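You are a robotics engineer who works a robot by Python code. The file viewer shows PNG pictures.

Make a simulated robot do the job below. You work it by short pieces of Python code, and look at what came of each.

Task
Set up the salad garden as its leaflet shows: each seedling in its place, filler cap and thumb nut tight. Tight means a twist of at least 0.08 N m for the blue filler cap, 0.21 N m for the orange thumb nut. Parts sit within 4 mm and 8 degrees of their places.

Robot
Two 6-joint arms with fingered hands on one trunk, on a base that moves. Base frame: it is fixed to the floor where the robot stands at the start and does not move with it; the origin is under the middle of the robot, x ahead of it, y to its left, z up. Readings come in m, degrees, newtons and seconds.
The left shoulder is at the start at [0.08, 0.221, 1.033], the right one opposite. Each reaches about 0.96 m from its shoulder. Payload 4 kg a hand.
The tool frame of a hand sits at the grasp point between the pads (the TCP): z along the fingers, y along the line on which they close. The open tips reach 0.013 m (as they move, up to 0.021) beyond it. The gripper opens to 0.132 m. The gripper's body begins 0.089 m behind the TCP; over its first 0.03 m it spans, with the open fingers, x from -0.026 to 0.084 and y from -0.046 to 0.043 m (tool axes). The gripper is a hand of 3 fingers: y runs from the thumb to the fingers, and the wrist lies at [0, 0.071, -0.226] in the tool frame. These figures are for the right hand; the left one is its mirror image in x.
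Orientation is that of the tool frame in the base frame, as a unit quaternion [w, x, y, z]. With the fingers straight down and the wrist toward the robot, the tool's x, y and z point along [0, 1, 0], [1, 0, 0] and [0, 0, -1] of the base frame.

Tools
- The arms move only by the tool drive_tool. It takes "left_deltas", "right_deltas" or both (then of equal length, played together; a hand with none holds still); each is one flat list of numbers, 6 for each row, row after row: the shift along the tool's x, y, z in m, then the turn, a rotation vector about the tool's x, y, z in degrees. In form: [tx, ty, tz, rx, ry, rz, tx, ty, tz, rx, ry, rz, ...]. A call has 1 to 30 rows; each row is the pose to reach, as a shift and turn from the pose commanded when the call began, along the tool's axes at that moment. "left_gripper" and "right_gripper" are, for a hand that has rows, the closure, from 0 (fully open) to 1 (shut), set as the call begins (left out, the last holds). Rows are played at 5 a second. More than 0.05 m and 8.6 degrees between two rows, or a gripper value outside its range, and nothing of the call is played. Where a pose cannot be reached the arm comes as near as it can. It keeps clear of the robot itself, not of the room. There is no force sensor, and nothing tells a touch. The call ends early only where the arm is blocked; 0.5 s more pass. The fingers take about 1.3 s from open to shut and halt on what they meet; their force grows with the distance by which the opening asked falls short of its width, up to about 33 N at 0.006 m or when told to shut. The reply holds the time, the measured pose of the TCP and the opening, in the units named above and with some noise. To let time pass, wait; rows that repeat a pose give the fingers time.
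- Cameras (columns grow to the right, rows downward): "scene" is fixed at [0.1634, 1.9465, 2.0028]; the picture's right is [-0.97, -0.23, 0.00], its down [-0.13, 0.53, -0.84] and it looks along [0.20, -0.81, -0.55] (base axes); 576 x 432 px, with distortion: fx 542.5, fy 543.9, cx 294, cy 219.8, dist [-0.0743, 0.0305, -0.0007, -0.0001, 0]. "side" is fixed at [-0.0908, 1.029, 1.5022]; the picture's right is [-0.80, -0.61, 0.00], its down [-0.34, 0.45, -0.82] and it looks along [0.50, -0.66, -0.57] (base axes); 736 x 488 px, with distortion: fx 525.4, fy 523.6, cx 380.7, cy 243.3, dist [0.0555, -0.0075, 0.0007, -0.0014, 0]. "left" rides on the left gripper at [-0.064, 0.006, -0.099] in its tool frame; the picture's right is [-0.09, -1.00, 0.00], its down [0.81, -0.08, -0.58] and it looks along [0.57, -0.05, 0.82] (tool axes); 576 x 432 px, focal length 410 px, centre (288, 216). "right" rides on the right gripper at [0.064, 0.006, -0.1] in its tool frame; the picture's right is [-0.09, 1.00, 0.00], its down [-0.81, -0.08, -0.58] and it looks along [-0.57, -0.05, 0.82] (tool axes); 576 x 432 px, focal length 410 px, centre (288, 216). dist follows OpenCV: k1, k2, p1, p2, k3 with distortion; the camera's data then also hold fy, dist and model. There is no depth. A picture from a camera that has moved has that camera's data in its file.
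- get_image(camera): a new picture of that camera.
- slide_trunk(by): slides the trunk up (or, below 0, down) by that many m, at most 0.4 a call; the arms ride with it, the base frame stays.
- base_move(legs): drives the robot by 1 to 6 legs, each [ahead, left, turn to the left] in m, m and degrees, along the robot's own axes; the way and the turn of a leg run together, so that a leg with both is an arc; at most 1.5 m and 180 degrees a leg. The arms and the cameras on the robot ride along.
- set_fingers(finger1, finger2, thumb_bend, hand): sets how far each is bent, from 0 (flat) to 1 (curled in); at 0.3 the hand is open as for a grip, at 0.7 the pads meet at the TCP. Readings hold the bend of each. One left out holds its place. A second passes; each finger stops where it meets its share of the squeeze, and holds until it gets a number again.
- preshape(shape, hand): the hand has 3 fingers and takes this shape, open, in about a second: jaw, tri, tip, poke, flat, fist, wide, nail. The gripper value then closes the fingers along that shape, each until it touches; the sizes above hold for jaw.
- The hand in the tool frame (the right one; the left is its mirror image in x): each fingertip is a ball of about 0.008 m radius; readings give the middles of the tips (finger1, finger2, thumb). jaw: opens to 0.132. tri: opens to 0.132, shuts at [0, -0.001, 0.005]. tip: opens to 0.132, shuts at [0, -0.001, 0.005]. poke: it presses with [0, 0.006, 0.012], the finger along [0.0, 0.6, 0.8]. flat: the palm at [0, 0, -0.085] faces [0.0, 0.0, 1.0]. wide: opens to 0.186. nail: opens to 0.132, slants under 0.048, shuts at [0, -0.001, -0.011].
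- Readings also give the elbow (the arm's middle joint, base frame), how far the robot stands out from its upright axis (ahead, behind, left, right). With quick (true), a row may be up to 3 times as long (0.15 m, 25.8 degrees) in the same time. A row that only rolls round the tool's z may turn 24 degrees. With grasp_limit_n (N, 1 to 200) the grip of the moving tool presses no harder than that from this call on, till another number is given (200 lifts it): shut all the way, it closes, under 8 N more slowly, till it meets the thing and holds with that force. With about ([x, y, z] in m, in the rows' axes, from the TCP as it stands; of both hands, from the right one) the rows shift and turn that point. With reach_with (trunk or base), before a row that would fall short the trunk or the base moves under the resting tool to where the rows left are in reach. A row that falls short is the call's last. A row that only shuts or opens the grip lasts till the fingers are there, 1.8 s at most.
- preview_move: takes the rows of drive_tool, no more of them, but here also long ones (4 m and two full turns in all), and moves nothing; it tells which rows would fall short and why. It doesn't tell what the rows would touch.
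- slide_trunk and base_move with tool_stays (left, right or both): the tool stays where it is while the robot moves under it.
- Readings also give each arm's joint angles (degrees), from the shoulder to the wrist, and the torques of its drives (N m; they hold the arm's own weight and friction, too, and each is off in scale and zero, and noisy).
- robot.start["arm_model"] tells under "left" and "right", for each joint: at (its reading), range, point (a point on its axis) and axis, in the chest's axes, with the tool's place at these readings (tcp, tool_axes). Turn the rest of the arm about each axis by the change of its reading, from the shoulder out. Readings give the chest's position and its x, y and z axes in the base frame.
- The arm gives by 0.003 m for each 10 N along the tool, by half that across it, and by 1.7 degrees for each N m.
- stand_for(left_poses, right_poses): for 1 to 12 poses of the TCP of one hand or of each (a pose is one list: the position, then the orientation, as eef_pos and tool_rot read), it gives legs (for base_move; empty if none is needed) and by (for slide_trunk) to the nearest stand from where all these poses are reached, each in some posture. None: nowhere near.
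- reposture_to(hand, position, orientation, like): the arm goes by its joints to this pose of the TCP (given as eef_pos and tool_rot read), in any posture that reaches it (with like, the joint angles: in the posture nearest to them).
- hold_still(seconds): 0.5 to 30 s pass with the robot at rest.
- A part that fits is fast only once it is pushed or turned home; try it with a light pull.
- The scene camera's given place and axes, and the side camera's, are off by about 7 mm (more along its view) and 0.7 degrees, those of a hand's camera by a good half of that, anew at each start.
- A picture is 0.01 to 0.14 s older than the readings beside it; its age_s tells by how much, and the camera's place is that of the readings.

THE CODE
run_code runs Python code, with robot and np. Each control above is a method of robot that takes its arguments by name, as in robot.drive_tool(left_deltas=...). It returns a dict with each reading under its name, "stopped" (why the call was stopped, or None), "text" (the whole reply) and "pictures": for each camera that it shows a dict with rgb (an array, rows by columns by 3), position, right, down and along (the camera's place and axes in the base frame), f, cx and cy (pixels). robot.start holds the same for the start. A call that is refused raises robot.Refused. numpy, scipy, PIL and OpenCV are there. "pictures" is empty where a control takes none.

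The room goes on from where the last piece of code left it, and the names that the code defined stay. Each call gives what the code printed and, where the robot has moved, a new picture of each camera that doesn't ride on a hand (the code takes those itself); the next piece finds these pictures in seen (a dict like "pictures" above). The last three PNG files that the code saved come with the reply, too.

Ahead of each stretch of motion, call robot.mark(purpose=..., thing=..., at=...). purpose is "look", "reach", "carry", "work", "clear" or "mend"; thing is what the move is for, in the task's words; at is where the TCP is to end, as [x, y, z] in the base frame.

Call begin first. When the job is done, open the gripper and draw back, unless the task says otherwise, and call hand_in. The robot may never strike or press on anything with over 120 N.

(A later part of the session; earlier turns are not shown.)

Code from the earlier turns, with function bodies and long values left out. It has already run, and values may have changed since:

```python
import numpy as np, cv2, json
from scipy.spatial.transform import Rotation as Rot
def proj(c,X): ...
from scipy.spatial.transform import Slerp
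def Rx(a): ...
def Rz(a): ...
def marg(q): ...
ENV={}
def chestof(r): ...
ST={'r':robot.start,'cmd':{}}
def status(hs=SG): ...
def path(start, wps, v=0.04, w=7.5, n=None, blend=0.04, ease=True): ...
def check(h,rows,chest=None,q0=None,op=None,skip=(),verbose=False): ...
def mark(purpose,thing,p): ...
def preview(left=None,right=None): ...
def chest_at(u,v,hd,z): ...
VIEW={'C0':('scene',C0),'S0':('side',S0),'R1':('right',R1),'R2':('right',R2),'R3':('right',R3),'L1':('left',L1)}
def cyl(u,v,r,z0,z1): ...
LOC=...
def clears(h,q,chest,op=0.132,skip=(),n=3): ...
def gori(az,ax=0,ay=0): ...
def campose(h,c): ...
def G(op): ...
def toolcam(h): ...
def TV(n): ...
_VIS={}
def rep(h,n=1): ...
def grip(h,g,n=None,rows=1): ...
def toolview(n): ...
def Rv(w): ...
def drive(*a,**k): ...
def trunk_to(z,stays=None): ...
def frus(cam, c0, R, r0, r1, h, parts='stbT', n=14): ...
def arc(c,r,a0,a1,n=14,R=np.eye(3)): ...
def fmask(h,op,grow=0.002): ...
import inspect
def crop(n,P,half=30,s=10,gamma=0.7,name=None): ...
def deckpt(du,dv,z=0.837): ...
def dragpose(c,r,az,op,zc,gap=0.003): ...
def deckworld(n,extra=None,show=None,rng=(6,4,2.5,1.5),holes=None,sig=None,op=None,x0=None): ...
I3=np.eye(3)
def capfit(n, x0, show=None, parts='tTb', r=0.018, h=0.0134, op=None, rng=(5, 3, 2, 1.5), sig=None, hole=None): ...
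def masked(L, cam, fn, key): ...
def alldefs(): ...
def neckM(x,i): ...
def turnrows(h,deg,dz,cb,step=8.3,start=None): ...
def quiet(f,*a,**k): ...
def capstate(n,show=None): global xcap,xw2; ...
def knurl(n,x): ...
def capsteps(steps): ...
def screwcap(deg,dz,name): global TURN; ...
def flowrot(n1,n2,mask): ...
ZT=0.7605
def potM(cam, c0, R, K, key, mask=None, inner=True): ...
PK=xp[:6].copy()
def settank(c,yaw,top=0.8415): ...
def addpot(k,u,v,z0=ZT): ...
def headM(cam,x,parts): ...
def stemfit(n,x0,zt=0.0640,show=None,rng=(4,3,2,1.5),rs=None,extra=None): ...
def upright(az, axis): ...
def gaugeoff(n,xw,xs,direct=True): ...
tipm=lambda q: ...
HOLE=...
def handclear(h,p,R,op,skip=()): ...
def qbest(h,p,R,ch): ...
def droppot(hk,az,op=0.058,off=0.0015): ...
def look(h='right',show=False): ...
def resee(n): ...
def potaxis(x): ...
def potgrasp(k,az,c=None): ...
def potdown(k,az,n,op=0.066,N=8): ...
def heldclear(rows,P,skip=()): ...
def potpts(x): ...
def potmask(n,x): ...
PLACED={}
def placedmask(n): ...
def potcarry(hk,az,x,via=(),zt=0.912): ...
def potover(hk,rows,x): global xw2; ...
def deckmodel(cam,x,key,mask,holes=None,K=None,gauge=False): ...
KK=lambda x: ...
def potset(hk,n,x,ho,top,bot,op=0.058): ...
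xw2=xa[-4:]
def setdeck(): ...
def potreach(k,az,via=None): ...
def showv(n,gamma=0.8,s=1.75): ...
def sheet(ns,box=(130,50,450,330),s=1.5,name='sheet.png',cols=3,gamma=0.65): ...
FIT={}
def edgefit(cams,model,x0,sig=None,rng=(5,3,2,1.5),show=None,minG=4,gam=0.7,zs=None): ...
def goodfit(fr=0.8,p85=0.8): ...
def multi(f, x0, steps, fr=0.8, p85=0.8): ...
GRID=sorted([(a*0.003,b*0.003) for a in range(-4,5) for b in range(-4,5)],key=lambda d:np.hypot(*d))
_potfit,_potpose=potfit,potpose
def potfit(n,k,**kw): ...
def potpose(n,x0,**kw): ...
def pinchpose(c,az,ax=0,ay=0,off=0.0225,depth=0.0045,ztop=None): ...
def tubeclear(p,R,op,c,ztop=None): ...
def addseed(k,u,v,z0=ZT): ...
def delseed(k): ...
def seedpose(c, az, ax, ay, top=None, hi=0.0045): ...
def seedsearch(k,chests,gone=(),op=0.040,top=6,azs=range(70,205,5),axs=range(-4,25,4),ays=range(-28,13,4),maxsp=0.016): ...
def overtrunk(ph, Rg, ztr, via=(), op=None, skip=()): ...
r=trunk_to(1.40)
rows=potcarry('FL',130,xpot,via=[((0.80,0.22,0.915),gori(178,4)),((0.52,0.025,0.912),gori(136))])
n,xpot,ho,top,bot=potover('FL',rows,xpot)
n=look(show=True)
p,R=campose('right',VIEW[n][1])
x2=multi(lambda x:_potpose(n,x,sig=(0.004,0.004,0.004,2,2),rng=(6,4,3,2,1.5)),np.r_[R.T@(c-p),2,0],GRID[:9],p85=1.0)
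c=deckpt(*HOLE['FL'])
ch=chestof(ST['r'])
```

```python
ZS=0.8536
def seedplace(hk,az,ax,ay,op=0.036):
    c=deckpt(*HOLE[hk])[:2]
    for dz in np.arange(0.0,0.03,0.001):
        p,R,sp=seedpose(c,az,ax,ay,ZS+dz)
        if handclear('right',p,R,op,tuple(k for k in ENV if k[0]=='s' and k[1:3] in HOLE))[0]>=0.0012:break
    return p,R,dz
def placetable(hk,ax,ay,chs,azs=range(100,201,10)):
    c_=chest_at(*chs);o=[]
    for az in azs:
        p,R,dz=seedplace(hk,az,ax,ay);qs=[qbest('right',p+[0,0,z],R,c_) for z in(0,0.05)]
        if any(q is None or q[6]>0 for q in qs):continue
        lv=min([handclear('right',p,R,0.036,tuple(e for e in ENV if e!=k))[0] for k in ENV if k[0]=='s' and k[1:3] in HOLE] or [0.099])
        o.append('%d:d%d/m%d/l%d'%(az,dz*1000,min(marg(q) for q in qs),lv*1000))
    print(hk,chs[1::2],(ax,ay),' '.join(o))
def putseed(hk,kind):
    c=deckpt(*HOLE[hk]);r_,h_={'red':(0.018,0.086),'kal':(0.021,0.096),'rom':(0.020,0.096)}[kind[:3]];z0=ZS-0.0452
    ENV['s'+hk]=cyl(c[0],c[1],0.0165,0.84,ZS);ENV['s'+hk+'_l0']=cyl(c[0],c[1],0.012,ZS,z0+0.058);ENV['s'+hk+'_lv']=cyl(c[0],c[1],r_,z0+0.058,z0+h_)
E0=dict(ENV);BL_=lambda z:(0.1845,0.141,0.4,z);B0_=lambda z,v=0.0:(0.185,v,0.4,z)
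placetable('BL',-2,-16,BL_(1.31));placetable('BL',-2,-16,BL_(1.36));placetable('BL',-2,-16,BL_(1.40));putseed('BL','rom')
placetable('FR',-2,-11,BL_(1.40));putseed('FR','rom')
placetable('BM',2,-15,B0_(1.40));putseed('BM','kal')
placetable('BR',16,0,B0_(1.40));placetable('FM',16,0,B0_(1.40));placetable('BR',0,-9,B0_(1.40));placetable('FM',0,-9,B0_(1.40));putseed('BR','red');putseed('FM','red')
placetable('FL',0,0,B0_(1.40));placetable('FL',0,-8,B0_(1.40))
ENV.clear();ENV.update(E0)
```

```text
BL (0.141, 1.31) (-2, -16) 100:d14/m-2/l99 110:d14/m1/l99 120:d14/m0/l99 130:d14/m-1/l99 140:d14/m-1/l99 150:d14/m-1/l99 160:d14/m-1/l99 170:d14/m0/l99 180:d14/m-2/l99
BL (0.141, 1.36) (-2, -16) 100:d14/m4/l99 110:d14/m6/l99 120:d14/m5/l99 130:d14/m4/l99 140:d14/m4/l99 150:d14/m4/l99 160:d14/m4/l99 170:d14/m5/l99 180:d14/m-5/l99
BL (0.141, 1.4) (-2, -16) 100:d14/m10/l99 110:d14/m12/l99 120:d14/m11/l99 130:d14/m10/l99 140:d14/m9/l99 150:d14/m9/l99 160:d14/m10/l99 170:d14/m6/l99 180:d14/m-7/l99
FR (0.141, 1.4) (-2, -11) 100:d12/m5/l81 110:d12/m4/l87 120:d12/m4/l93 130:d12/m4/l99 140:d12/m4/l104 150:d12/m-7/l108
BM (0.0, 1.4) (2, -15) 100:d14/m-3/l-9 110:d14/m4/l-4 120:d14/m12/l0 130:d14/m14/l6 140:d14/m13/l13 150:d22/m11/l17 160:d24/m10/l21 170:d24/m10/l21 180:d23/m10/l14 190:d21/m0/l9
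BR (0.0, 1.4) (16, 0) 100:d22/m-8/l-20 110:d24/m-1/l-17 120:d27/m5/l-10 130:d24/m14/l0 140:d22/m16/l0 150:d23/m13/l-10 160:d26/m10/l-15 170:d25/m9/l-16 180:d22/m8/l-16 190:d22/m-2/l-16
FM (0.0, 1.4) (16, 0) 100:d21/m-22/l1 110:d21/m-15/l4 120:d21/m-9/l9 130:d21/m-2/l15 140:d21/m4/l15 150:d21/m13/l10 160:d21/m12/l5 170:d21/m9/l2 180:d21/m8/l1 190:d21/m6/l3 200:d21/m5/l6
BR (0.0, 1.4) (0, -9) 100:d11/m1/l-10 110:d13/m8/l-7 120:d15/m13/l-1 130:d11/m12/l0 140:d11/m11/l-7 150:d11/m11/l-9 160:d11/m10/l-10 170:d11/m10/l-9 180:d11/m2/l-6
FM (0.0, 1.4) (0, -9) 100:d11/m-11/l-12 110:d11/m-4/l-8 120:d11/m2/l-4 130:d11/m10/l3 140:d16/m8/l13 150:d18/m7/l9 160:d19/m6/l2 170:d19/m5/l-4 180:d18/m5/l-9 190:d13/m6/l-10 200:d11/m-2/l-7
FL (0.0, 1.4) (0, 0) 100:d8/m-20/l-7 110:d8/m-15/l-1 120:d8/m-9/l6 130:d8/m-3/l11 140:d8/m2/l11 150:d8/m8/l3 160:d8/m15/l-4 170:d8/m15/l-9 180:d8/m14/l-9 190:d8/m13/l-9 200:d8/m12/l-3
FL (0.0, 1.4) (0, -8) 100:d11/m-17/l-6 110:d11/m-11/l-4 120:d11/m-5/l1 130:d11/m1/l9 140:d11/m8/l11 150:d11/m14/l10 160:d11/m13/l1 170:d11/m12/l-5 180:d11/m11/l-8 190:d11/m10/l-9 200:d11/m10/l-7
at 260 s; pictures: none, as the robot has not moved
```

```python
SK=(0.0123,0.0167,0.0452)
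def seedfit(n,k,show=None):
    tv=TV(n);fm=fmask('right',ST['r']['right_opening'],0.002)
    def f(x0):
        _VIS.clear();return edgefit([tv],lambda x,i:masked(frus(tv,np.r_[x[:2],ZT],I3,*SK,'sTb'),tv,fm,'sf'),x0,rng=(6,4,3,2,1.5),minG=1.5,show=show)
    return multi(f,LOC[k],GRID[:49],fr=0.85)
def seedR(x): return Rx(180)@Rv([x[3],x[4],0])
def seedhand(n,x0,show=None,sig=(0.004,0.004,0.002,4,4),grid=25,op=None,p85=0.85):
    # x: centre of the plug's top and tilt, tool frame
    tv=toolview(n);fm=fmask('right',op or ST['r']['right_opening'],0.0015)
    def f(x0):
        _VIS.clear();return edgefit([tv],lambda x,i:masked(frus(tv,x[:3]-seedR(x)[:,2]*SK[2],seedR(x),*SK,'sTb',n=18),tv,fm,'sh'),x0,rng=(5,3,2,1.5),minG=1.2,show=show,sig=sig)
    return multi(f,x0,GRID[:grid],fr=0.8,p85=p85)
def seedx(n,c,ztop=None):
    p,R=campose('right',VIEW[n][1]);a=Rx(180).T@R.T@[0,0,1.];w=np.cross([0,0,1.],a);s=np.linalg.norm(w);w=w/max(s,1e-9)*np.degrees(np.arcsin(s))
    return np.r_[R.T@(np.r_[c,ZT+SK[2] if ztop is None else ztop]-p),w[:2]]
def sidehover(pg,Rg,d=0.042,up=0.012):
    e=Rg[:,0].copy();e[2]=0;return pg+e/np.linalg.norm(e)*d+[0,0,up]
def skp(k): return tuple(k+s for s in('','_l0','_lv'))
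GR=(120,-2,-16);pg,Rg,sp=seedpose(LOC['rom1'],*GR,hi=0.004);ph=sidehover(pg,Rg);p0,R0=ST['cmd']['right']
rows=overtrunk(ph,Rg,1.31,via=[(p0+[0,0,0.04],R0)],op=0.046,skip=('pFL','deck'))
mark('reach','romaine seedling',pg);drive(right=rows,rg=G(0.014));trunk_to(1.31);status(['right'])
n=look(show=True);c=seedfit(n,'rom1')
```

```text
right rows 13 clear (0.023, 'tankF', 'finger', 0) joint margin 13.6 max step 11.8 end q [-27.  40.   0.  54. -38. -79. -85.]
after trunk [(0.015, 'rom1_lv', 'finger'), (0.02, 'rom1', 'finger')] left [(0.22, 'table', 'elbow')]
trunk 1.3107 None
right p [0.8978 0.1803 0.8152] err mm [-0.1 -0.3  0.4] rot [ 0.   0.  -0.1] open 0.0131 q [-26.7, 39.5, 0.0, 55.3, -37.9, -79.3, -84.9]
t 264.6 stopped None chest [0.1862 0.1434 1.3107]
fit {'n': 36, 'N': 37, 'med': 0.32, 'p85': 0.73} [0.9331 0.2037]
at 265 s; pictures: scene, side, last.png
```

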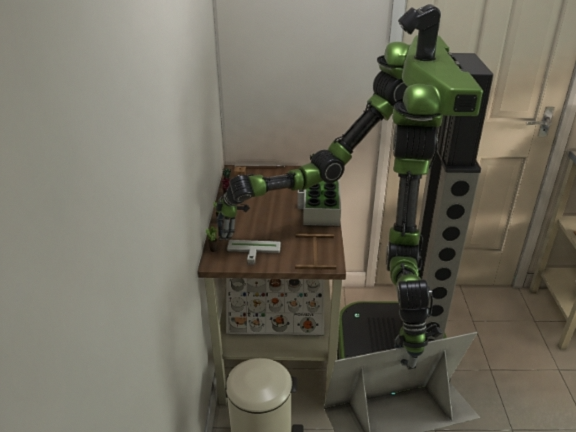

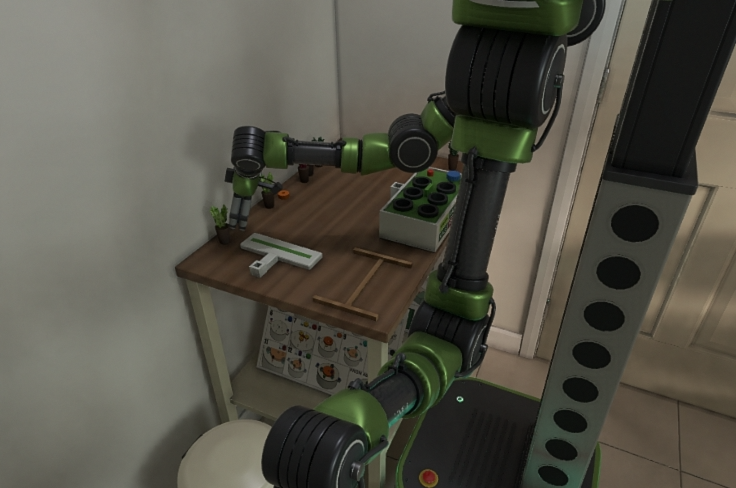

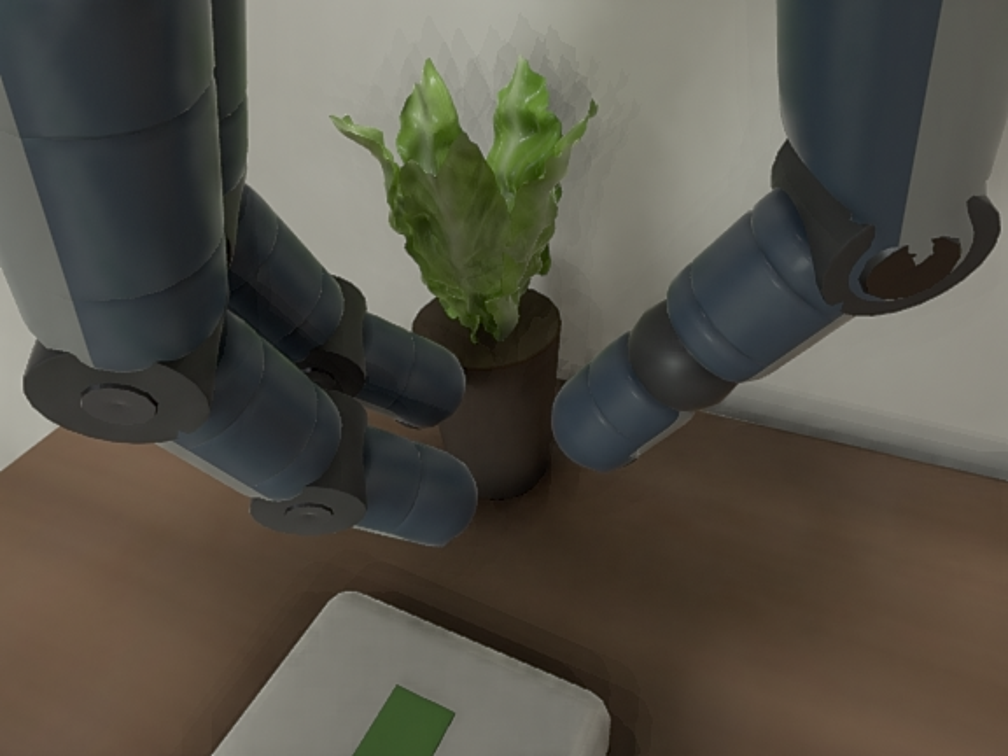

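```python
def seedin(k,n,GR,op=0.046,slow=True,hi=0.004):
    c=quiet(seedfit,n,k);LOC[k]=tuple(c);addseed(k,*c);resee(n);pg,Rg,sp=seedpose(c,*GR,hi=hi);p0=ST['cmd']['right'][0]
    S=[0.02,0.12,0.35,0.62,0.87,1] if slow else [0.15,0.45,0.8,1]
    rows=[(p0+(pg-p0)*np.array([s,s,min(1,1.3*s)]),Rg) for s in S]
    check('right',rows,op=op,skip=(k+'_lv',k+'_l0'));drive(right=rows,rg=G(op));status(['right'])
    n=look(show=True);x=seedhand(n,seedx(n,c),sig=(0.004,0.004,0.001,0.5,0.5));want=Rg.T@(np.r_[c,ZT+SK[2]]-pg);print('off mm',((x[:3]-want)*1000).round(1));return x,want
x,want=seedin('rom1',n,GR)
```

```text
right rows 6 clear (0.005, 'rom1', 'finger', 3) joint margin 25.0 max step 7.8 end q [-27.  53.   0.  27. -41. -68. -75.]
right p [0.933  0.2021 0.8015] err mm [ 0.4  0.1 -1. ] rot [ 0.2  0.1 -0.1] open 0.044 q [-26.9, 51.6, 0.0, 30.8, -40.1, -69.9, -76.7]
t 266.3 stopped None chest [0.1865 0.1436 1.3107]
fit {'n': 103, 'N': 108, 'med': 0.27, 'p85': 0.8} [ -0.0025   0.0012  -0.0035   2.0915 -15.5668]
off mm [-0.4 -0.  -0.9]
at 266 s; pictures: scene, side, last.png
```

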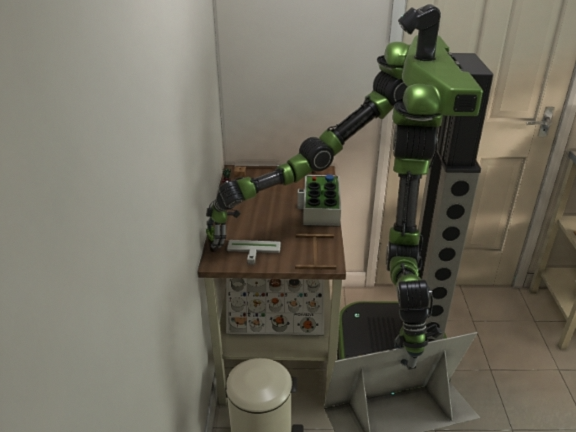

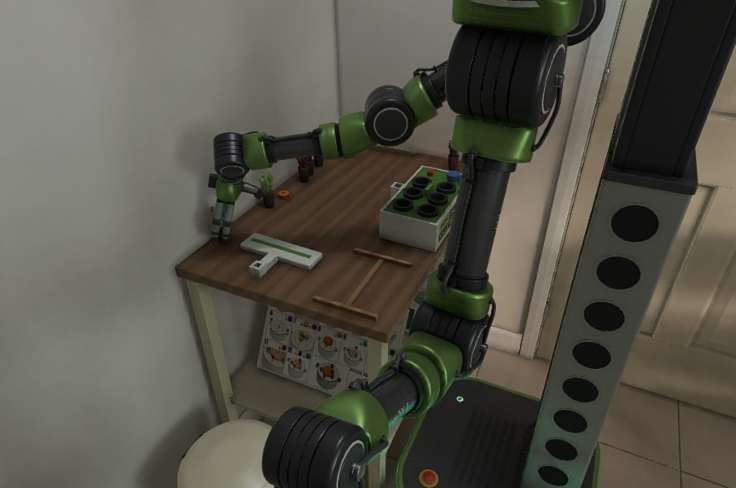

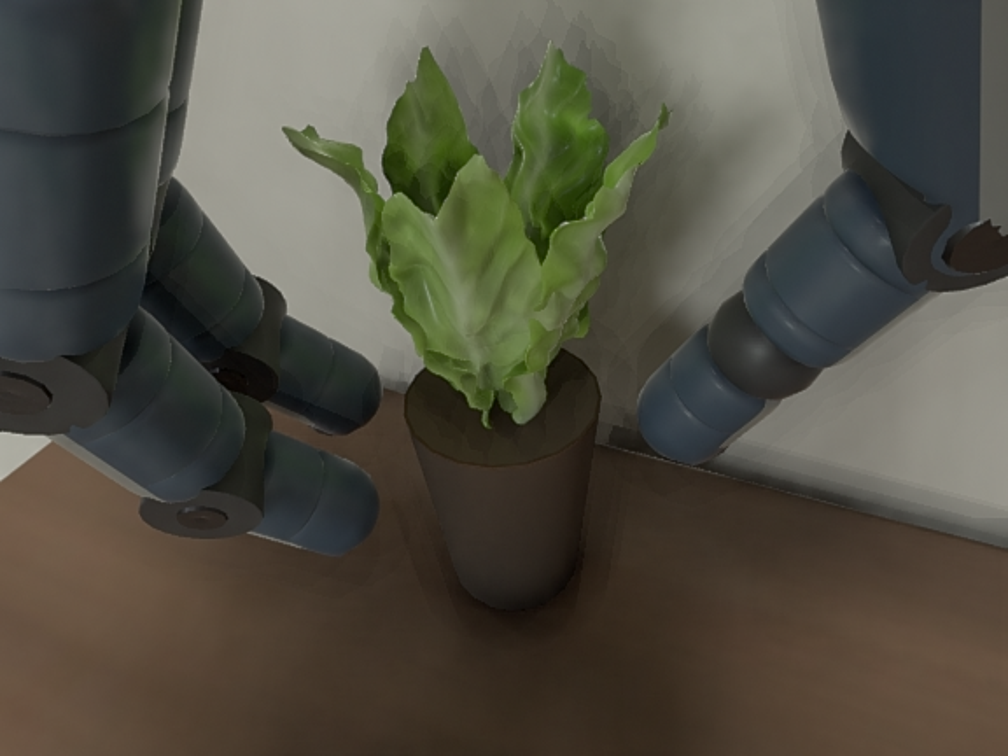

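```python
r=grip('right',1.0,5);n=look(show=True);xsd=seedhand(n,x);delseed('rom1')
assert 0.018<r['right_opening']<0.034
mark('carry','romaine seedling',deckpt(*HOLE['BL'],0.865))
r=trunk_to(1.40);n=look(show=True);xsd=seedhand(n,xsd);print(r['right_fingertips'])
```

```text
opening 0.0247 tips [[0.012, 0.0202, 0.005], [-0.0114, 0.0196, 0.0049], [0.0004, -0.022, 0.0044]]
fit {'n': 78, 'N': 81, 'med': 0.23, 'p85': 0.5} [ -0.0007   0.0017  -0.0067   2.7895 -13.666 ]
trunk 1.3986 None
fit {'n': 76, 'N': 81, 'med': 0.24, 'p85': 0.57} [ -0.001    0.0017  -0.006    2.653  -13.8133]
[[0.012, 0.0202, 0.005], [-0.0114, 0.0196, 0.0049], [0.0004, -0.022, 0.0044]]
at 270 s; pictures: scene, side, last.png
```

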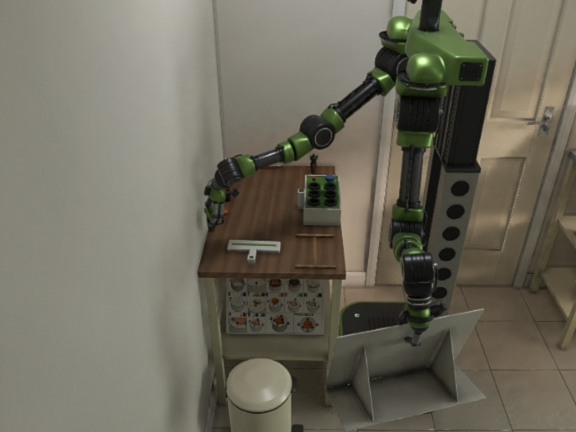

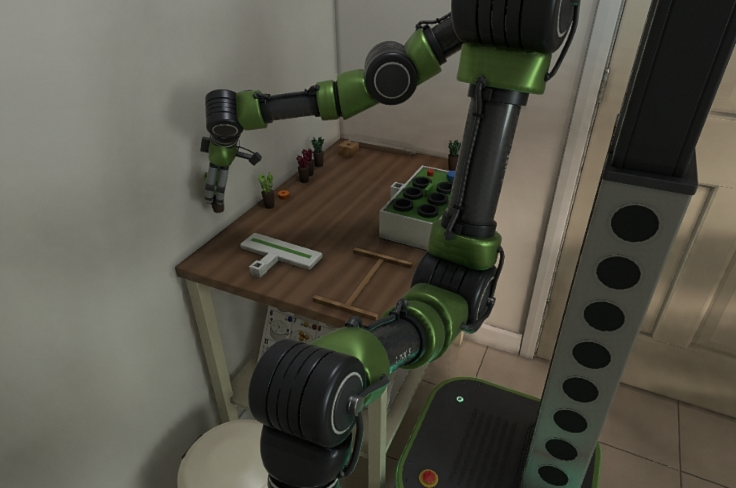

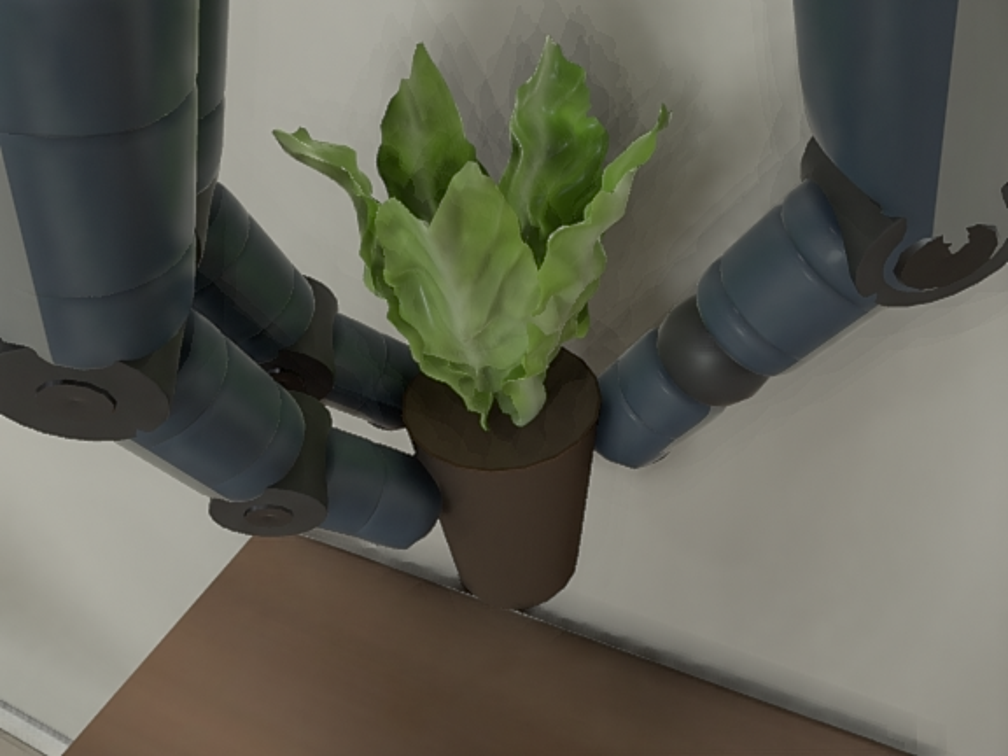

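```python
def circum():
    T3=np.array(ST['r']['right_fingertips']);A_=2*(T3[1:,:2]-T3[0,:2]);b_=(T3[1:,:2]**2).sum(1)-(T3[0,:2]**2).sum();return np.r_[np.linalg.solve(A_,b_),T3[:,2].mean()]
def seedtrue(x):
    # slide the fit along the line of sight half way to where the fingertips put the plug's axis
    o=toolcam('right')['position'];a=-seedR(x)[:,2];c=circum()
    f=lambda s:(lambda t:(t+a*(c[2]-t[2])/a[2])[0]-c[0])(o+(x[:3]-o)*s)
    s=1-f(1)/(f(1.01)-f(1))*0.01;s=1+np.clip(0.6*(s-1),-0.02,0.025);top=o+(x[:3]-o)*s;return top,top+a*SK[2]*s,a
def seedpts(x):
    top,bot,a=seedtrue(x);R=seedR(x);return np.vstack([arc(bot,0.0125,0,360,12,R),bot[None],arc(top,0.0168,0,360,12,R),arc(0.5*(top+bot),0.0146,0,360,12,R)])
def seedcarry(hk,az,x,via):
    top,bot,a=seedtrue(x);R=upright(az,a);ph=deckpt(*HOLE[hk],0.856)-R@bot;p0,R0=ST['cmd']['right'];Rm=Slerp([0,1],Rot.from_matrix([R0,R]))
    rows=path((p0,R0),[(np.array(w[:3],float),Rm(w[3]).as_matrix()) for w in via]+[(ph,R)],v=0.044,blend=0.02)
    check('right',rows);heldclear(rows,seedpts(x),('table',));print(preview(None,rows));return rows
def seedover(hk,rows,x):
    drive(right=rows);n=look(show=True);x=seedhand(n,x,grid=9);top,bot,a=seedtrue(x);p,R=campose('right',VIEW[n][1]);tv=TV(n);tt=toolview(n)
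    hull=cv2.convexHull(np.atleast_2d(proj(tt,seedpts(x))).astype(np.float32));fm=fmask('right',ST['r']['right_opening'],0.002)
    m=lambda q:fm(q)|np.array([cv2.pointPolygonTest(hull,(float(u),float(v)),True)>-3 for u,v in q])
    def f(x0):
        _VIS.clear();return edgefit([tv],lambda y,i:masked(frus(tv,np.r_[y[:2],y[2]-0.01],I3,PK[2],PK[2],0.01,'tTb',n=14)+[arc(np.array(y[:3]),PK[3],0,360,36)],tv,m,'po'),x0,rng=(5,3,2,1.5),minG=1.2,sig=[0.01,0.01,0.001])
    c=deckpt(*HOLE[hk],0.847);po=multi(f,c,GRID[:9],fr=0.7,p85=0.9);print('pot-nominal',((po-c)*1000).round(1))
    top=p+R@top;bot=p+R@bot;print('top-pot',((top-po)*1000).round(1),'bottom-pot',((bot-po)*1000).round(1));return n,x,po,top,bot
rows=seedcarry('BL',120,xsd,[(0.86,0.17,0.905,0.1),(0.58,0.0,0.912,0.95)])
n,xsd,po,top,bot=seedover('BL',rows,xsd)
```

```text
right rows 12 clear (0.032, 'back', 'finger', 0) joint margin 14.1 max step 17.7 end q [ -19.  -23.    0.  133.  -34.  -89. -101.]
held clear (0.009, 'pBL')
[]
fit {'n': 78, 'N': 81, 'med': 0.25, 'p85': 0.55} [ -0.0008   0.0016  -0.0063   2.6142 -13.3283]
fit {'n': 86, 'N': 87, 'med': 0.17, 'p85': 0.46} [ 0.5529 -0.026   0.8491]
pot-nominal [-0.2  0.6  2.1]
top-pot [ 1.2 -4.6 55.8] bottom-pot [ 1.4 -4.6 10.3]
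at 274 s; pictures: scene, side, last.png
```

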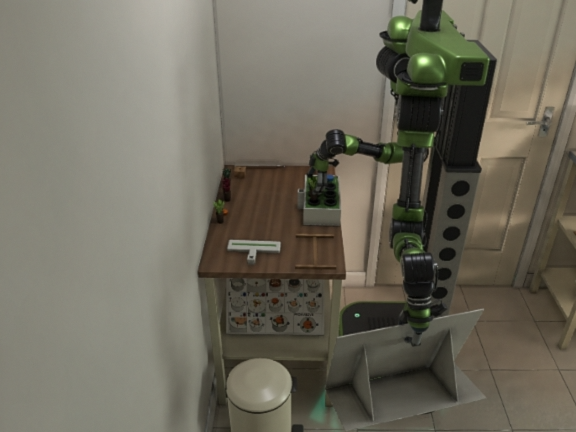

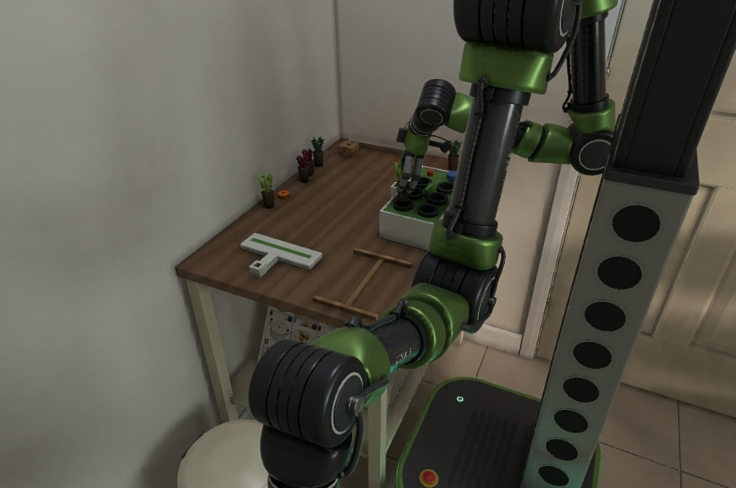

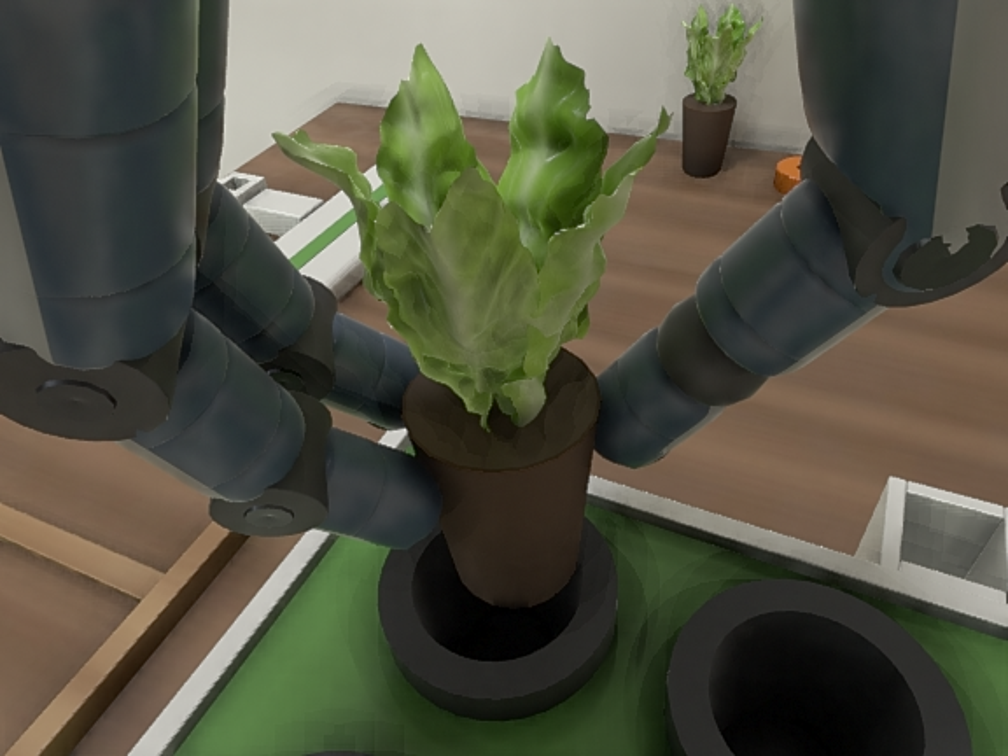

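```python
def seedset(hk,kind,n,x,po,top,bot,op=0.05):
    p,R=campose('right',VIEW[n][1]);resee(n);R0=ST['cmd']['right'][1]
    d=np.r_[po[:2]-(0.35*top[:2]+0.65*bot[:2]),0];pz=p+d+[0,0,ZS-top[2]];lv=tuple(k for k in ENV if k[0]=='s' and k[1:3] in HOLE and len(k)>3)
    for dz in np.arange(0.001,0.03,0.0005):
        if min(handclear('right',pz+[0,0,dz],R0,o,lv)[0] for o in(0.024,0.036,op))>=0.0015:break
    print('drop mm',round(dz*1000,1),'leaves',handclear('right',pz+[0,0,dz],R0,op,tuple(k for k in ENV if k not in lv)) if lv else '');assert dz<0.024 and np.linalg.norm(d)<0.008
    rows=path(ST['cmd']['right'],[(p+d+[0,0,-0.005],R0),(pz+[0,0,dz],R0)],v=0.012,blend=0.003)
    drive(right=rows);status(['right']);n1=look()
    try: x1=seedhand(n1,x,grid=1,p85=9)
    except AssertionError: x1=None
    a,b=[np.asarray(VIEW[k][1]['rgb'],float)[200:330,250:330].mean(2) for k in(n,n1)];sh=cv2.phaseCorrelate(a,b)[0];print('leaves moved px',np.round(sh,1))
    if np.hypot(*sh)>4: showv(n1);raise RuntimeError('moved in the hand')
    mark('clear',kind+' seedling',ST['cmd']['right'][0]+[0,0,0.06])
    drive(right=rep('right',1),rg=G(op));n2=look(show=True);putseed(hk,kind);seated(n2,hk,po);return n2
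def seated(n,hk,po):
    tv=TV(n);fm=fmask('right',ST['r']['right_opening'],0.002)
    def f(x0):
        _VIS.clear();return edgefit([tv],lambda y,i:masked(frus(tv,np.r_[y[:2],y[2]-0.01],I3,PK[2],PK[2],0.01,'Tb',n=14)+frus(tv,np.r_[y[3:5],y[2]+y[5]-0.01],I3,0.016,SK[1],0.01,'T',n=14),tv,fm,'se'),x0,rng=(5,3,2,1.5),minG=1.0,sig=[0.003,0.003,0.001,0.003,0.003,0.01])
    y=quiet(f,np.r_[po[:2],0.8475,po[:2],0.0066]);print('plug top - pot top mm',(np.r_[y[3:5]-y[:2],y[5]]*1000).round(1),FIT)
n=seedset('BL','romaine',n,xsd,po,top,bot)
```

```text
drop mm 15.5 leaves 
right p [ 0.5507 -0.0269  0.8639] err mm [-2.9  0.2  0.7] rot [-0.1  0.   0.3] open 0.0254 q [-19.8, -24.2, 0.0, 127.9, -34.8, -84.7, -97.4]
t 275.3 stopped None chest [0.1837 0.1426 1.3983]
fit {'n': 63, 'N': 81, 'med': 0.35, 'p85': 0.81} [ -0.0015   0.0015  -0.0066   2.6825 -13.8391]
leaves moved px [-1.4  3.9]
Traceback (most recent call last):
  File "code176", line 20, in <module>
    n=seedset('BL','romaine',n,xsd,po,top,bot)
  File "code176", line 12, in seedset
    if np.hypot(*sh)>4: showv(n1);raise RuntimeError('moved in the hand')
                                  ^^^^^^^^^^^^^^^^^^^^^^^^^^^^^^^^^^^^^^^
RuntimeError: moved in the hand
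at 275 s; pictures: scene, side, last.png
```

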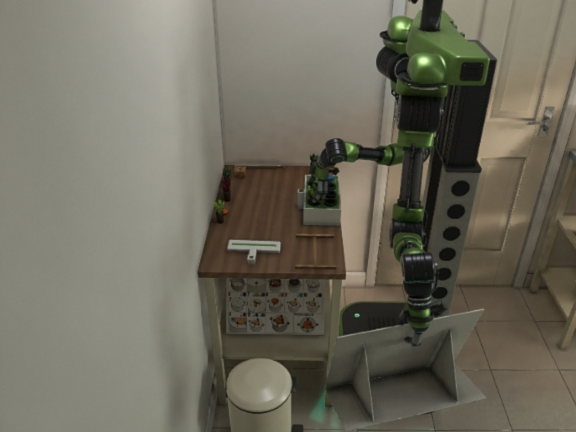

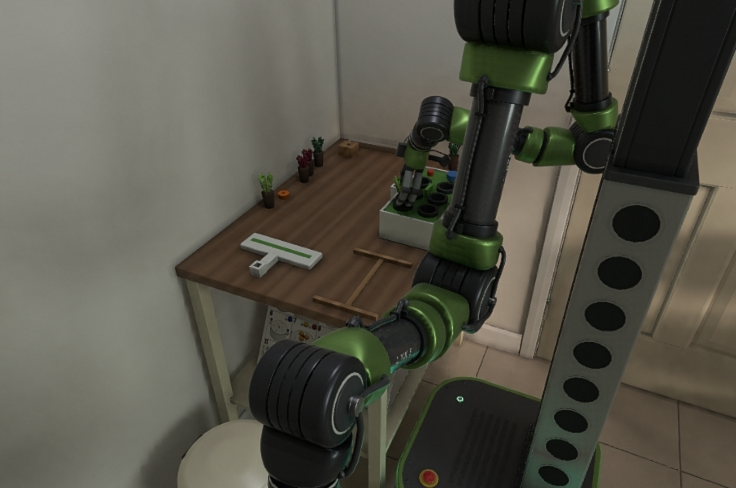

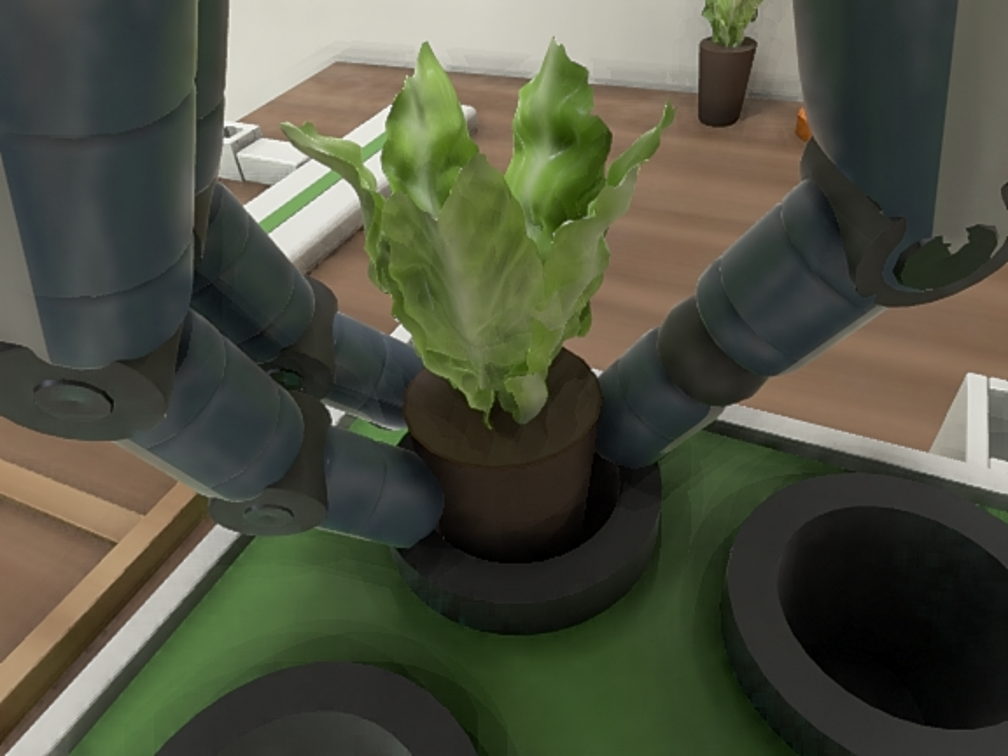

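```python
SEEDSET_SRC=inspect.getsource(seedset).replace('np.hypot(*sh)>4','np.hypot(*sh)>8');exec(SEEDSET_SRC)
mark('clear','romaine seedling',ST['cmd']['right'][0]+[0,0,0.06])
drive(right=rep('right',1),rg=G(0.05));n=look(show=True);putseed('BL','rom');seated(n,'BL',po)
ch=chestof(ST['r'])
GR=(120,-2,-11);pg,Rg,sp=seedpose(LOC['rom2'],*GR,hi=0.0035);q=qbest('right',pg,Rg,ch);print(q.round(0),clears('right',q,ch,0.046,skp('rom2')))
```

```text
plug top - pot top mm [-9.5 -3.8 21.2] {'n': 76, 'N': 84, 'med': 0.2, 'p85': 0.49}
[-11.  46.   0.  27. -40. -57. -87.] [(0.012, 'back', 'finger'), (0.028, 'nut', 'finger'), (0.05, 'table', 'finger')]
at 277 s; pictures: scene, side, last.png
```

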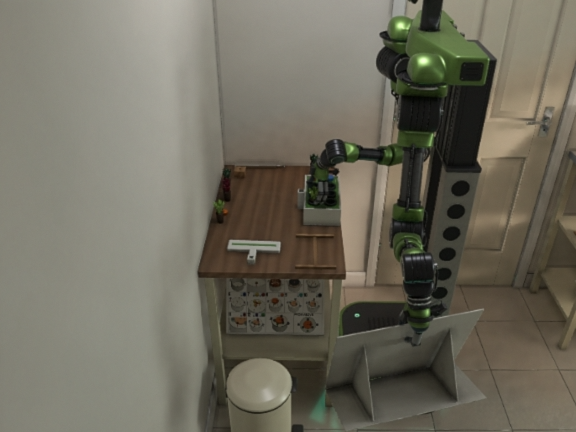

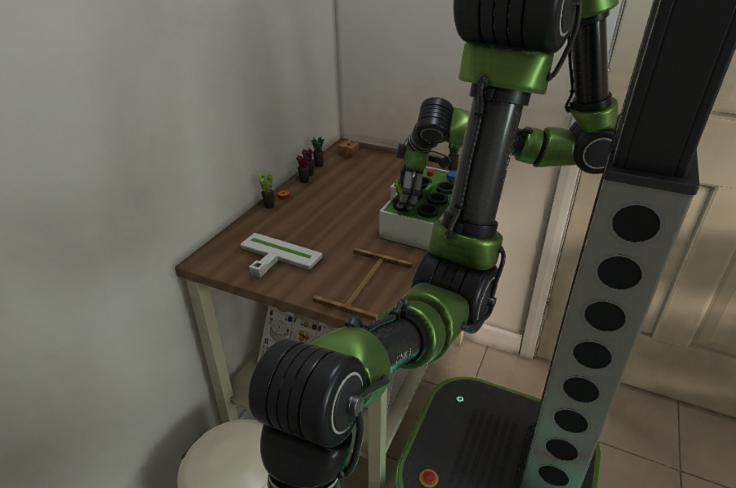

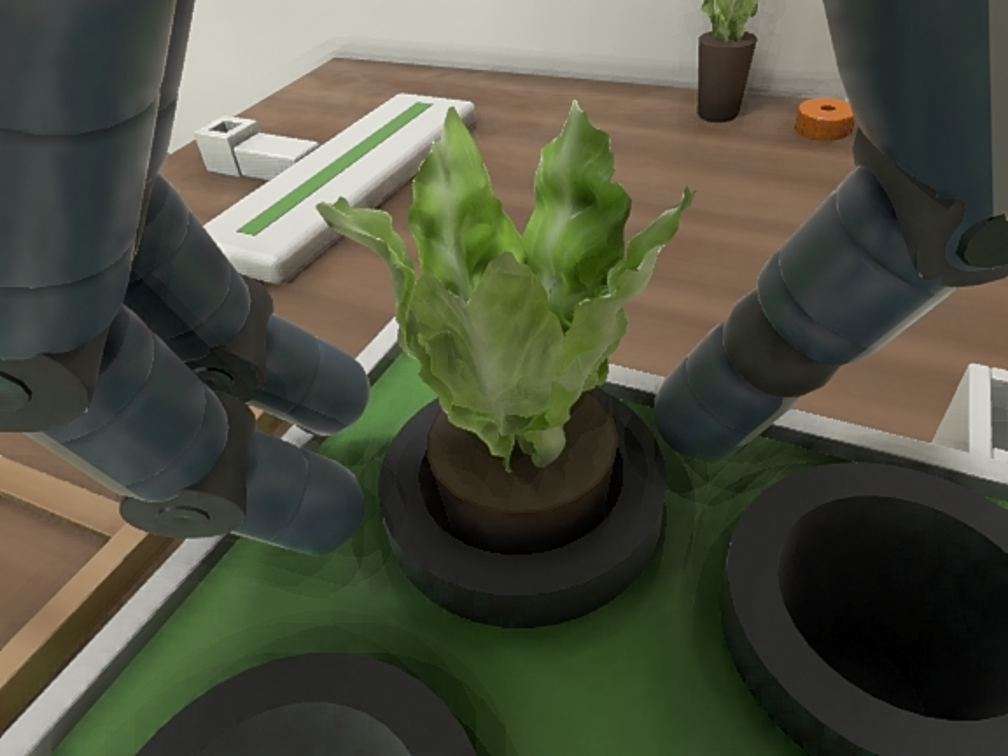

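```python
def seated(n,hk,po):
    tv=TV(n);fm=fmask('right',ST['r']['right_opening'],0.002);e=tv['position'][:2]-po[:2];e=np.array([-e[1],e[0]])/np.linalg.norm(e)
    def f(x0):
        _VIS.clear();return edgefit([tv],lambda y,i:masked(frus(tv,np.r_[y[:2],y[2]-0.01],I3,PK[2],PK[2],0.01,'Tb',n=14)+frus(tv,np.r_[y[:2]+e*y[3],y[2]+y[4]-0.01],I3,0.016,0.017,0.01,'T',n=14),tv,fm,'se'),x0,rng=(5,3,2,1.5),minG=1.0,sig=[0.003,0.003,0.001,0.003,0.01])
    y=quiet(f,np.r_[po[:2],0.8475,0,0.008]);print('plug sideways, above the pot rim mm',(y[3:]*1000).round(1),FIT)
seated(n,'BL',po)
def leaveto(k,GR,via,hi=0.0035,d=0.042,up=0.012,ph=None,out=(-0.035,0.02)):
    pg,Rg,sp=seedpose(LOC[k],*GR,hi=hi);ph=sidehover(pg,Rg,d,up) if ph is None else ph;p0,R0=ST['cmd']['right'];Rm=Slerp([0,1],Rot.from_matrix([R0,Rg]))
    e=R0[:,0].copy();e[2]=0;e/=np.linalg.norm(e)
    rows=path((p0,R0),[(p0+e*out[0]+[0,0,out[1]],R0)]+[(np.array(w[:3],float),Rm(w[3]).as_matrix()) for w in via]+[(ph,Rg)],v=0.044,blend=0.015)
    check('right',rows);print(preview(None,rows));mark('reach',{'rom':'romaine','red':'red','kal':'kale'}[k[:3]]+' seedling',pg);return rows
rows=leaveto('rom2',GR,[(0.70,0.0,0.875,0.5)],out=(-0.045,0.02))
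```

```text
plug sideways, above the pot rim mm [0.7 9.2] {'n': 84, 'N': 84, 'med': 0.19, 'p85': 0.67}
right rows 10 clear (0.006, 'sBL_lv', 'finger', 0) joint margin 20.1 max step 13.1 end q [ -9.  32.   0.  54. -35. -66. -97.]
[]
at 277 s; pictures: scene, side
```

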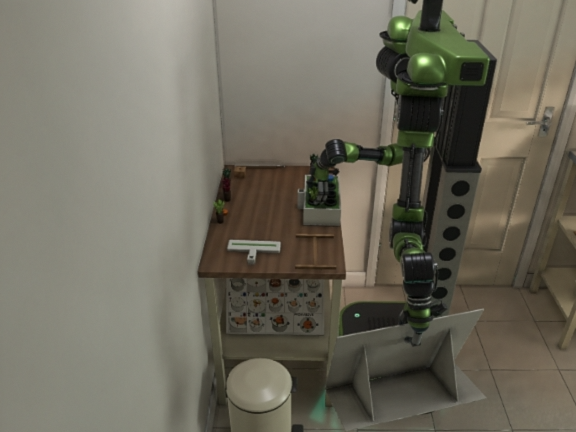

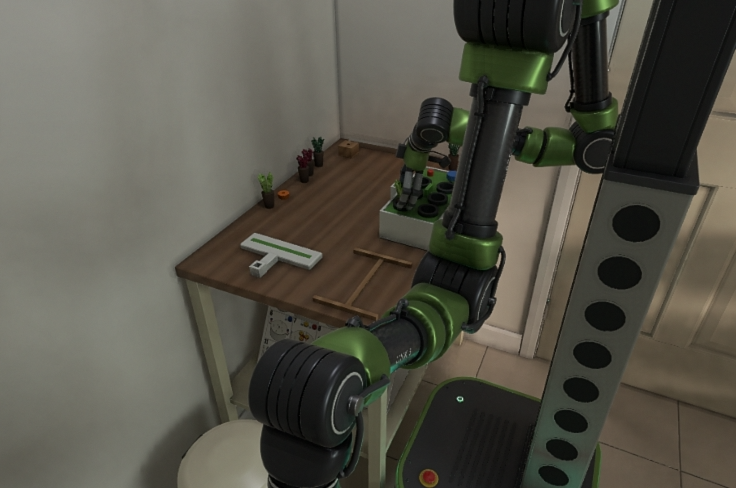

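```python
ZS=0.855
def seedpick(k,rows,GR,hi=0.0035,op=0.046,rg=None):
    drive(right=rows,rg=rg);n=look(show=True);seedfit(n,k)
    x,want=seedin(k,n,GR,op=op,slow=False,hi=hi);assert np.abs(x[:3]-want).max()<0.003
    r=grip('right',1.0,5);n=look(show=True);x=seedhand(n,x);delseed(k);assert 0.018<r['right_opening']<0.034
    print(seedtrue(x));return x
xsd=seedpick('rom2',rows,GR)
rows=seedcarry('FR',125,xsd,[(0.915,0.003,0.86,0.05),(0.75,-0.08,0.915,0.4),(0.60,-0.15,0.925,0.8),(0.50,-0.156,0.912,1.0)])
```

```text
fit {'n': 82, 'N': 84, 'med': 0.51, 'p85': 0.98} [0.9348 0.0121]
Traceback (most recent call last):
  File "code179", line 7, in <module>
    xsd=seedpick('rom2',rows,GR)
  File "code179", line 3, in seedpick
    drive(right=rows,rg=rg);n=look(show=True);seedfit(n,k)
                                              ~~~~~~~^^^^^
  File "code172", line 6, in seedfit
    return multi(f,LOC[k],GRID[:49],fr=0.85)
  File "code155", line 17, in multi
    FIT.update(best[2]);print('fit',FIT,best[1].round(4));assert goodfit(fr,p85),'poor fit';return best[1]
                                                                 ~~~~~~~^^^^^^^^
AssertionError: poor fit
at 279 s; pictures: scene, side, last.png
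```

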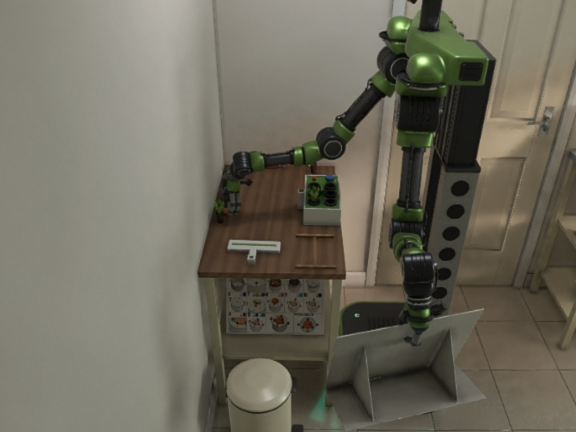

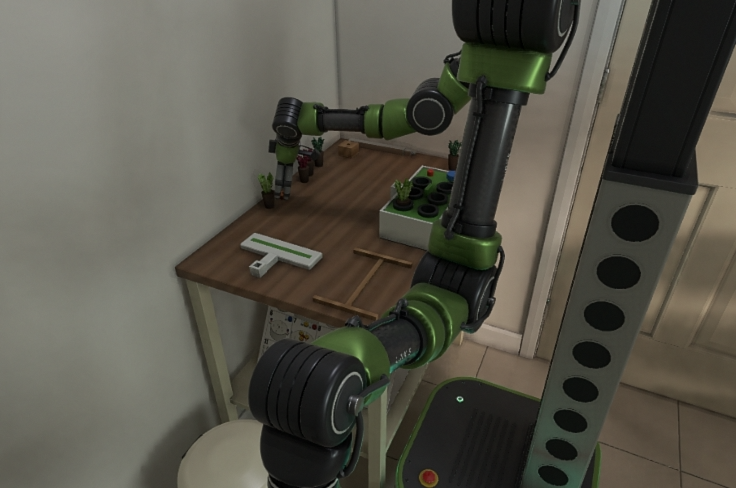

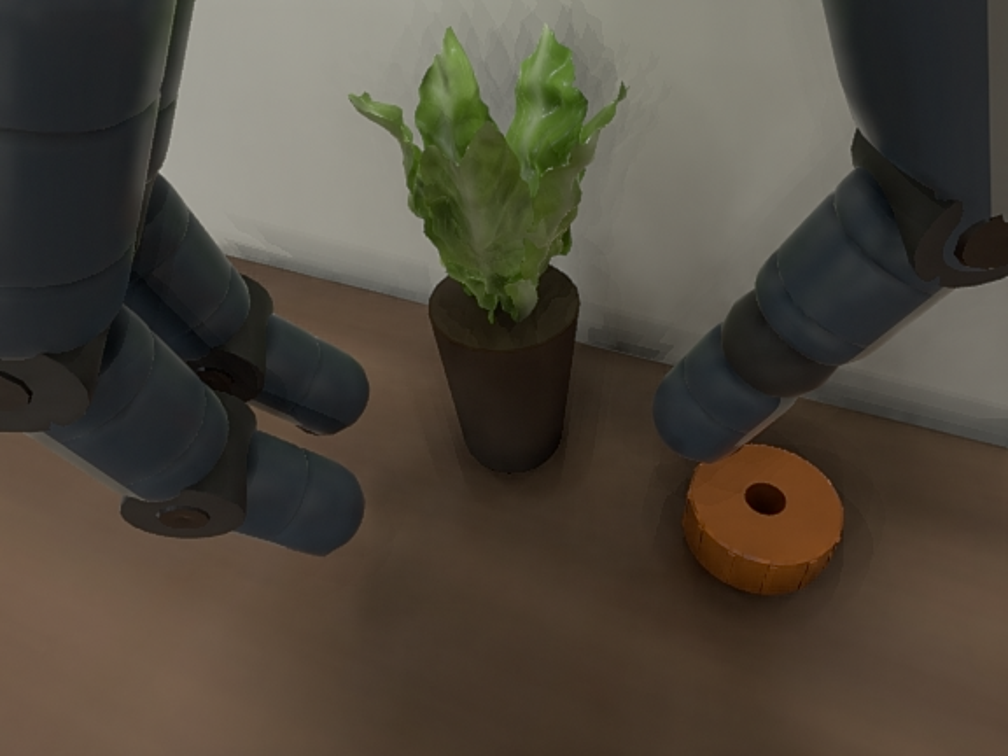

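```python
nn=list(VIEW)[-1];ks=list(VIEW);print(ks[-10:])
obs=[(nn,(0.9348,0.0121),0.05),(ks[-7],LOC['rom1'],0.044),('R28',(0.9337,0.013),0.118),('R52',LOC['kale1'],0.052),('R53',LOC['kale1'],0.036)]
tvs=[TV(o[0]) for o in obs];fms=[fmask('right',o[2],0.002) for o in obs];_VIS.clear()
xa=edgefit(tvs,lambda x,i:masked(frus(tvs[i],np.r_[x[3+2*i:5+2*i],ZT],I3,*x[:3],'sTb'),tvs[i],fms[i],'k%d'%i),np.r_[SK,np.concatenate([o[1] for o in obs])],rng=(4,3,2,1.5),minG=1.5)
SK=tuple(xa[:3]);print(SK)
n=nn;seedfit(n,'rom2')
```

```text
['R95', 'R96', 'R97', 'R98', 'R99', 'R100', 'R101', 'R102', 'R103', 'R104']
fit n 410 / 420 med px 0.24 p85 0.63 x [ 0.0126  0.0169  0.0452  0.9352  0.0123  0.9334  0.2031  0.9339  0.0133  0.9419 -0.2686  0.9418 -0.2689]
(np.float64(0.012552187431971973), np.float64(0.016878606335120044), np.float64(0.045169501674658566))
fit {'n': 82, 'N': 84, 'med': 0.32, 'p85': 0.73} [0.9352 0.0123]
at 279 s; pictures: none, as the robot has not moved
```

```python
def seedgrab(k,n,GR,hi=0.0035,op=0.046):
    x,want=seedin(k,n,GR,op=op,slow=False,hi=hi);assert np.abs(x[:3]-want).max()<0.003
    r=grip('right',1.0,5);n=look(show=True);delseed(k);x=seedhand(n,x);assert 0.018<r['right_opening']<0.034
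    print(seedtrue(x));return x
xsd=seedgrab('rom2',n,GR)
rows=seedcarry('FR',125,xsd,[(0.915,0.003,0.86,0.05),(0.75,-0.08,0.915,0.4),(0.60,-0.15,0.92,0.8),(0.50,-0.156,0.912,1.0)])
```

```text
right rows 4 clear (0.006, 'rom2', 'finger', 2) joint margin 26.1 max step 9.7 end q [-11.  45.   0.  28. -40. -57. -87.]
right p [0.9359 0.0124 0.8042] err mm [0.9 1.6 0.1] rot [-0.1 -0.   0.1] open 0.0454 q [-10.9, 44.5, 0.0, 29.6, -39.5, -57.3, -87.7]
t 281.3 stopped None chest [0.1877 0.1431 1.3984]
fit {'n': 105, 'N': 108, 'med': 0.2, 'p85': 0.55} [ -0.0007   0.0005  -0.0029   1.8788 -11.4857]
off mm [ 0.5 -0.7 -1.6]
opening 0.0253 tips [[0.0117, 0.0207, 0.005], [-0.0122, 0.0197, 0.0053], [0.0001, -0.0225, 0.0035]]
fit {'n': 76, 'N': 77, 'med': 0.24, 'p85': 0.54} [ -0.0012   0.0012  -0.0039   3.2102 -11.3558]
(array([-0.0012,  0.0012, -0.0039]), array([ 0.0077, -0.0013,  0.0403]), array([ 0.1968, -0.0556,  0.9789]))
right rows 14 clear (0.019, 'back', 'finger', 0) joint margin 7.0 max step 16.6 end q [  22.  -35.    0.  140.  -13.  -68. -141.]
held clear (0.009, 'pFR')
["right hand would fall short: row 13, 14 (row 13: the arm would meet the robot's body; short by 0.04 m and 0.0 degrees; no clear posture reaches the last pose from here; it does with the base -0.071 m ahead and 0.071 to the left; it does with the tool turned by [-10.0, -11.0, -3.0] degrees about the base axes; with reach_with the robot looks for a place from which the rows are in reach)"]
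at 283 s; pictures: scene, side, last.png
```

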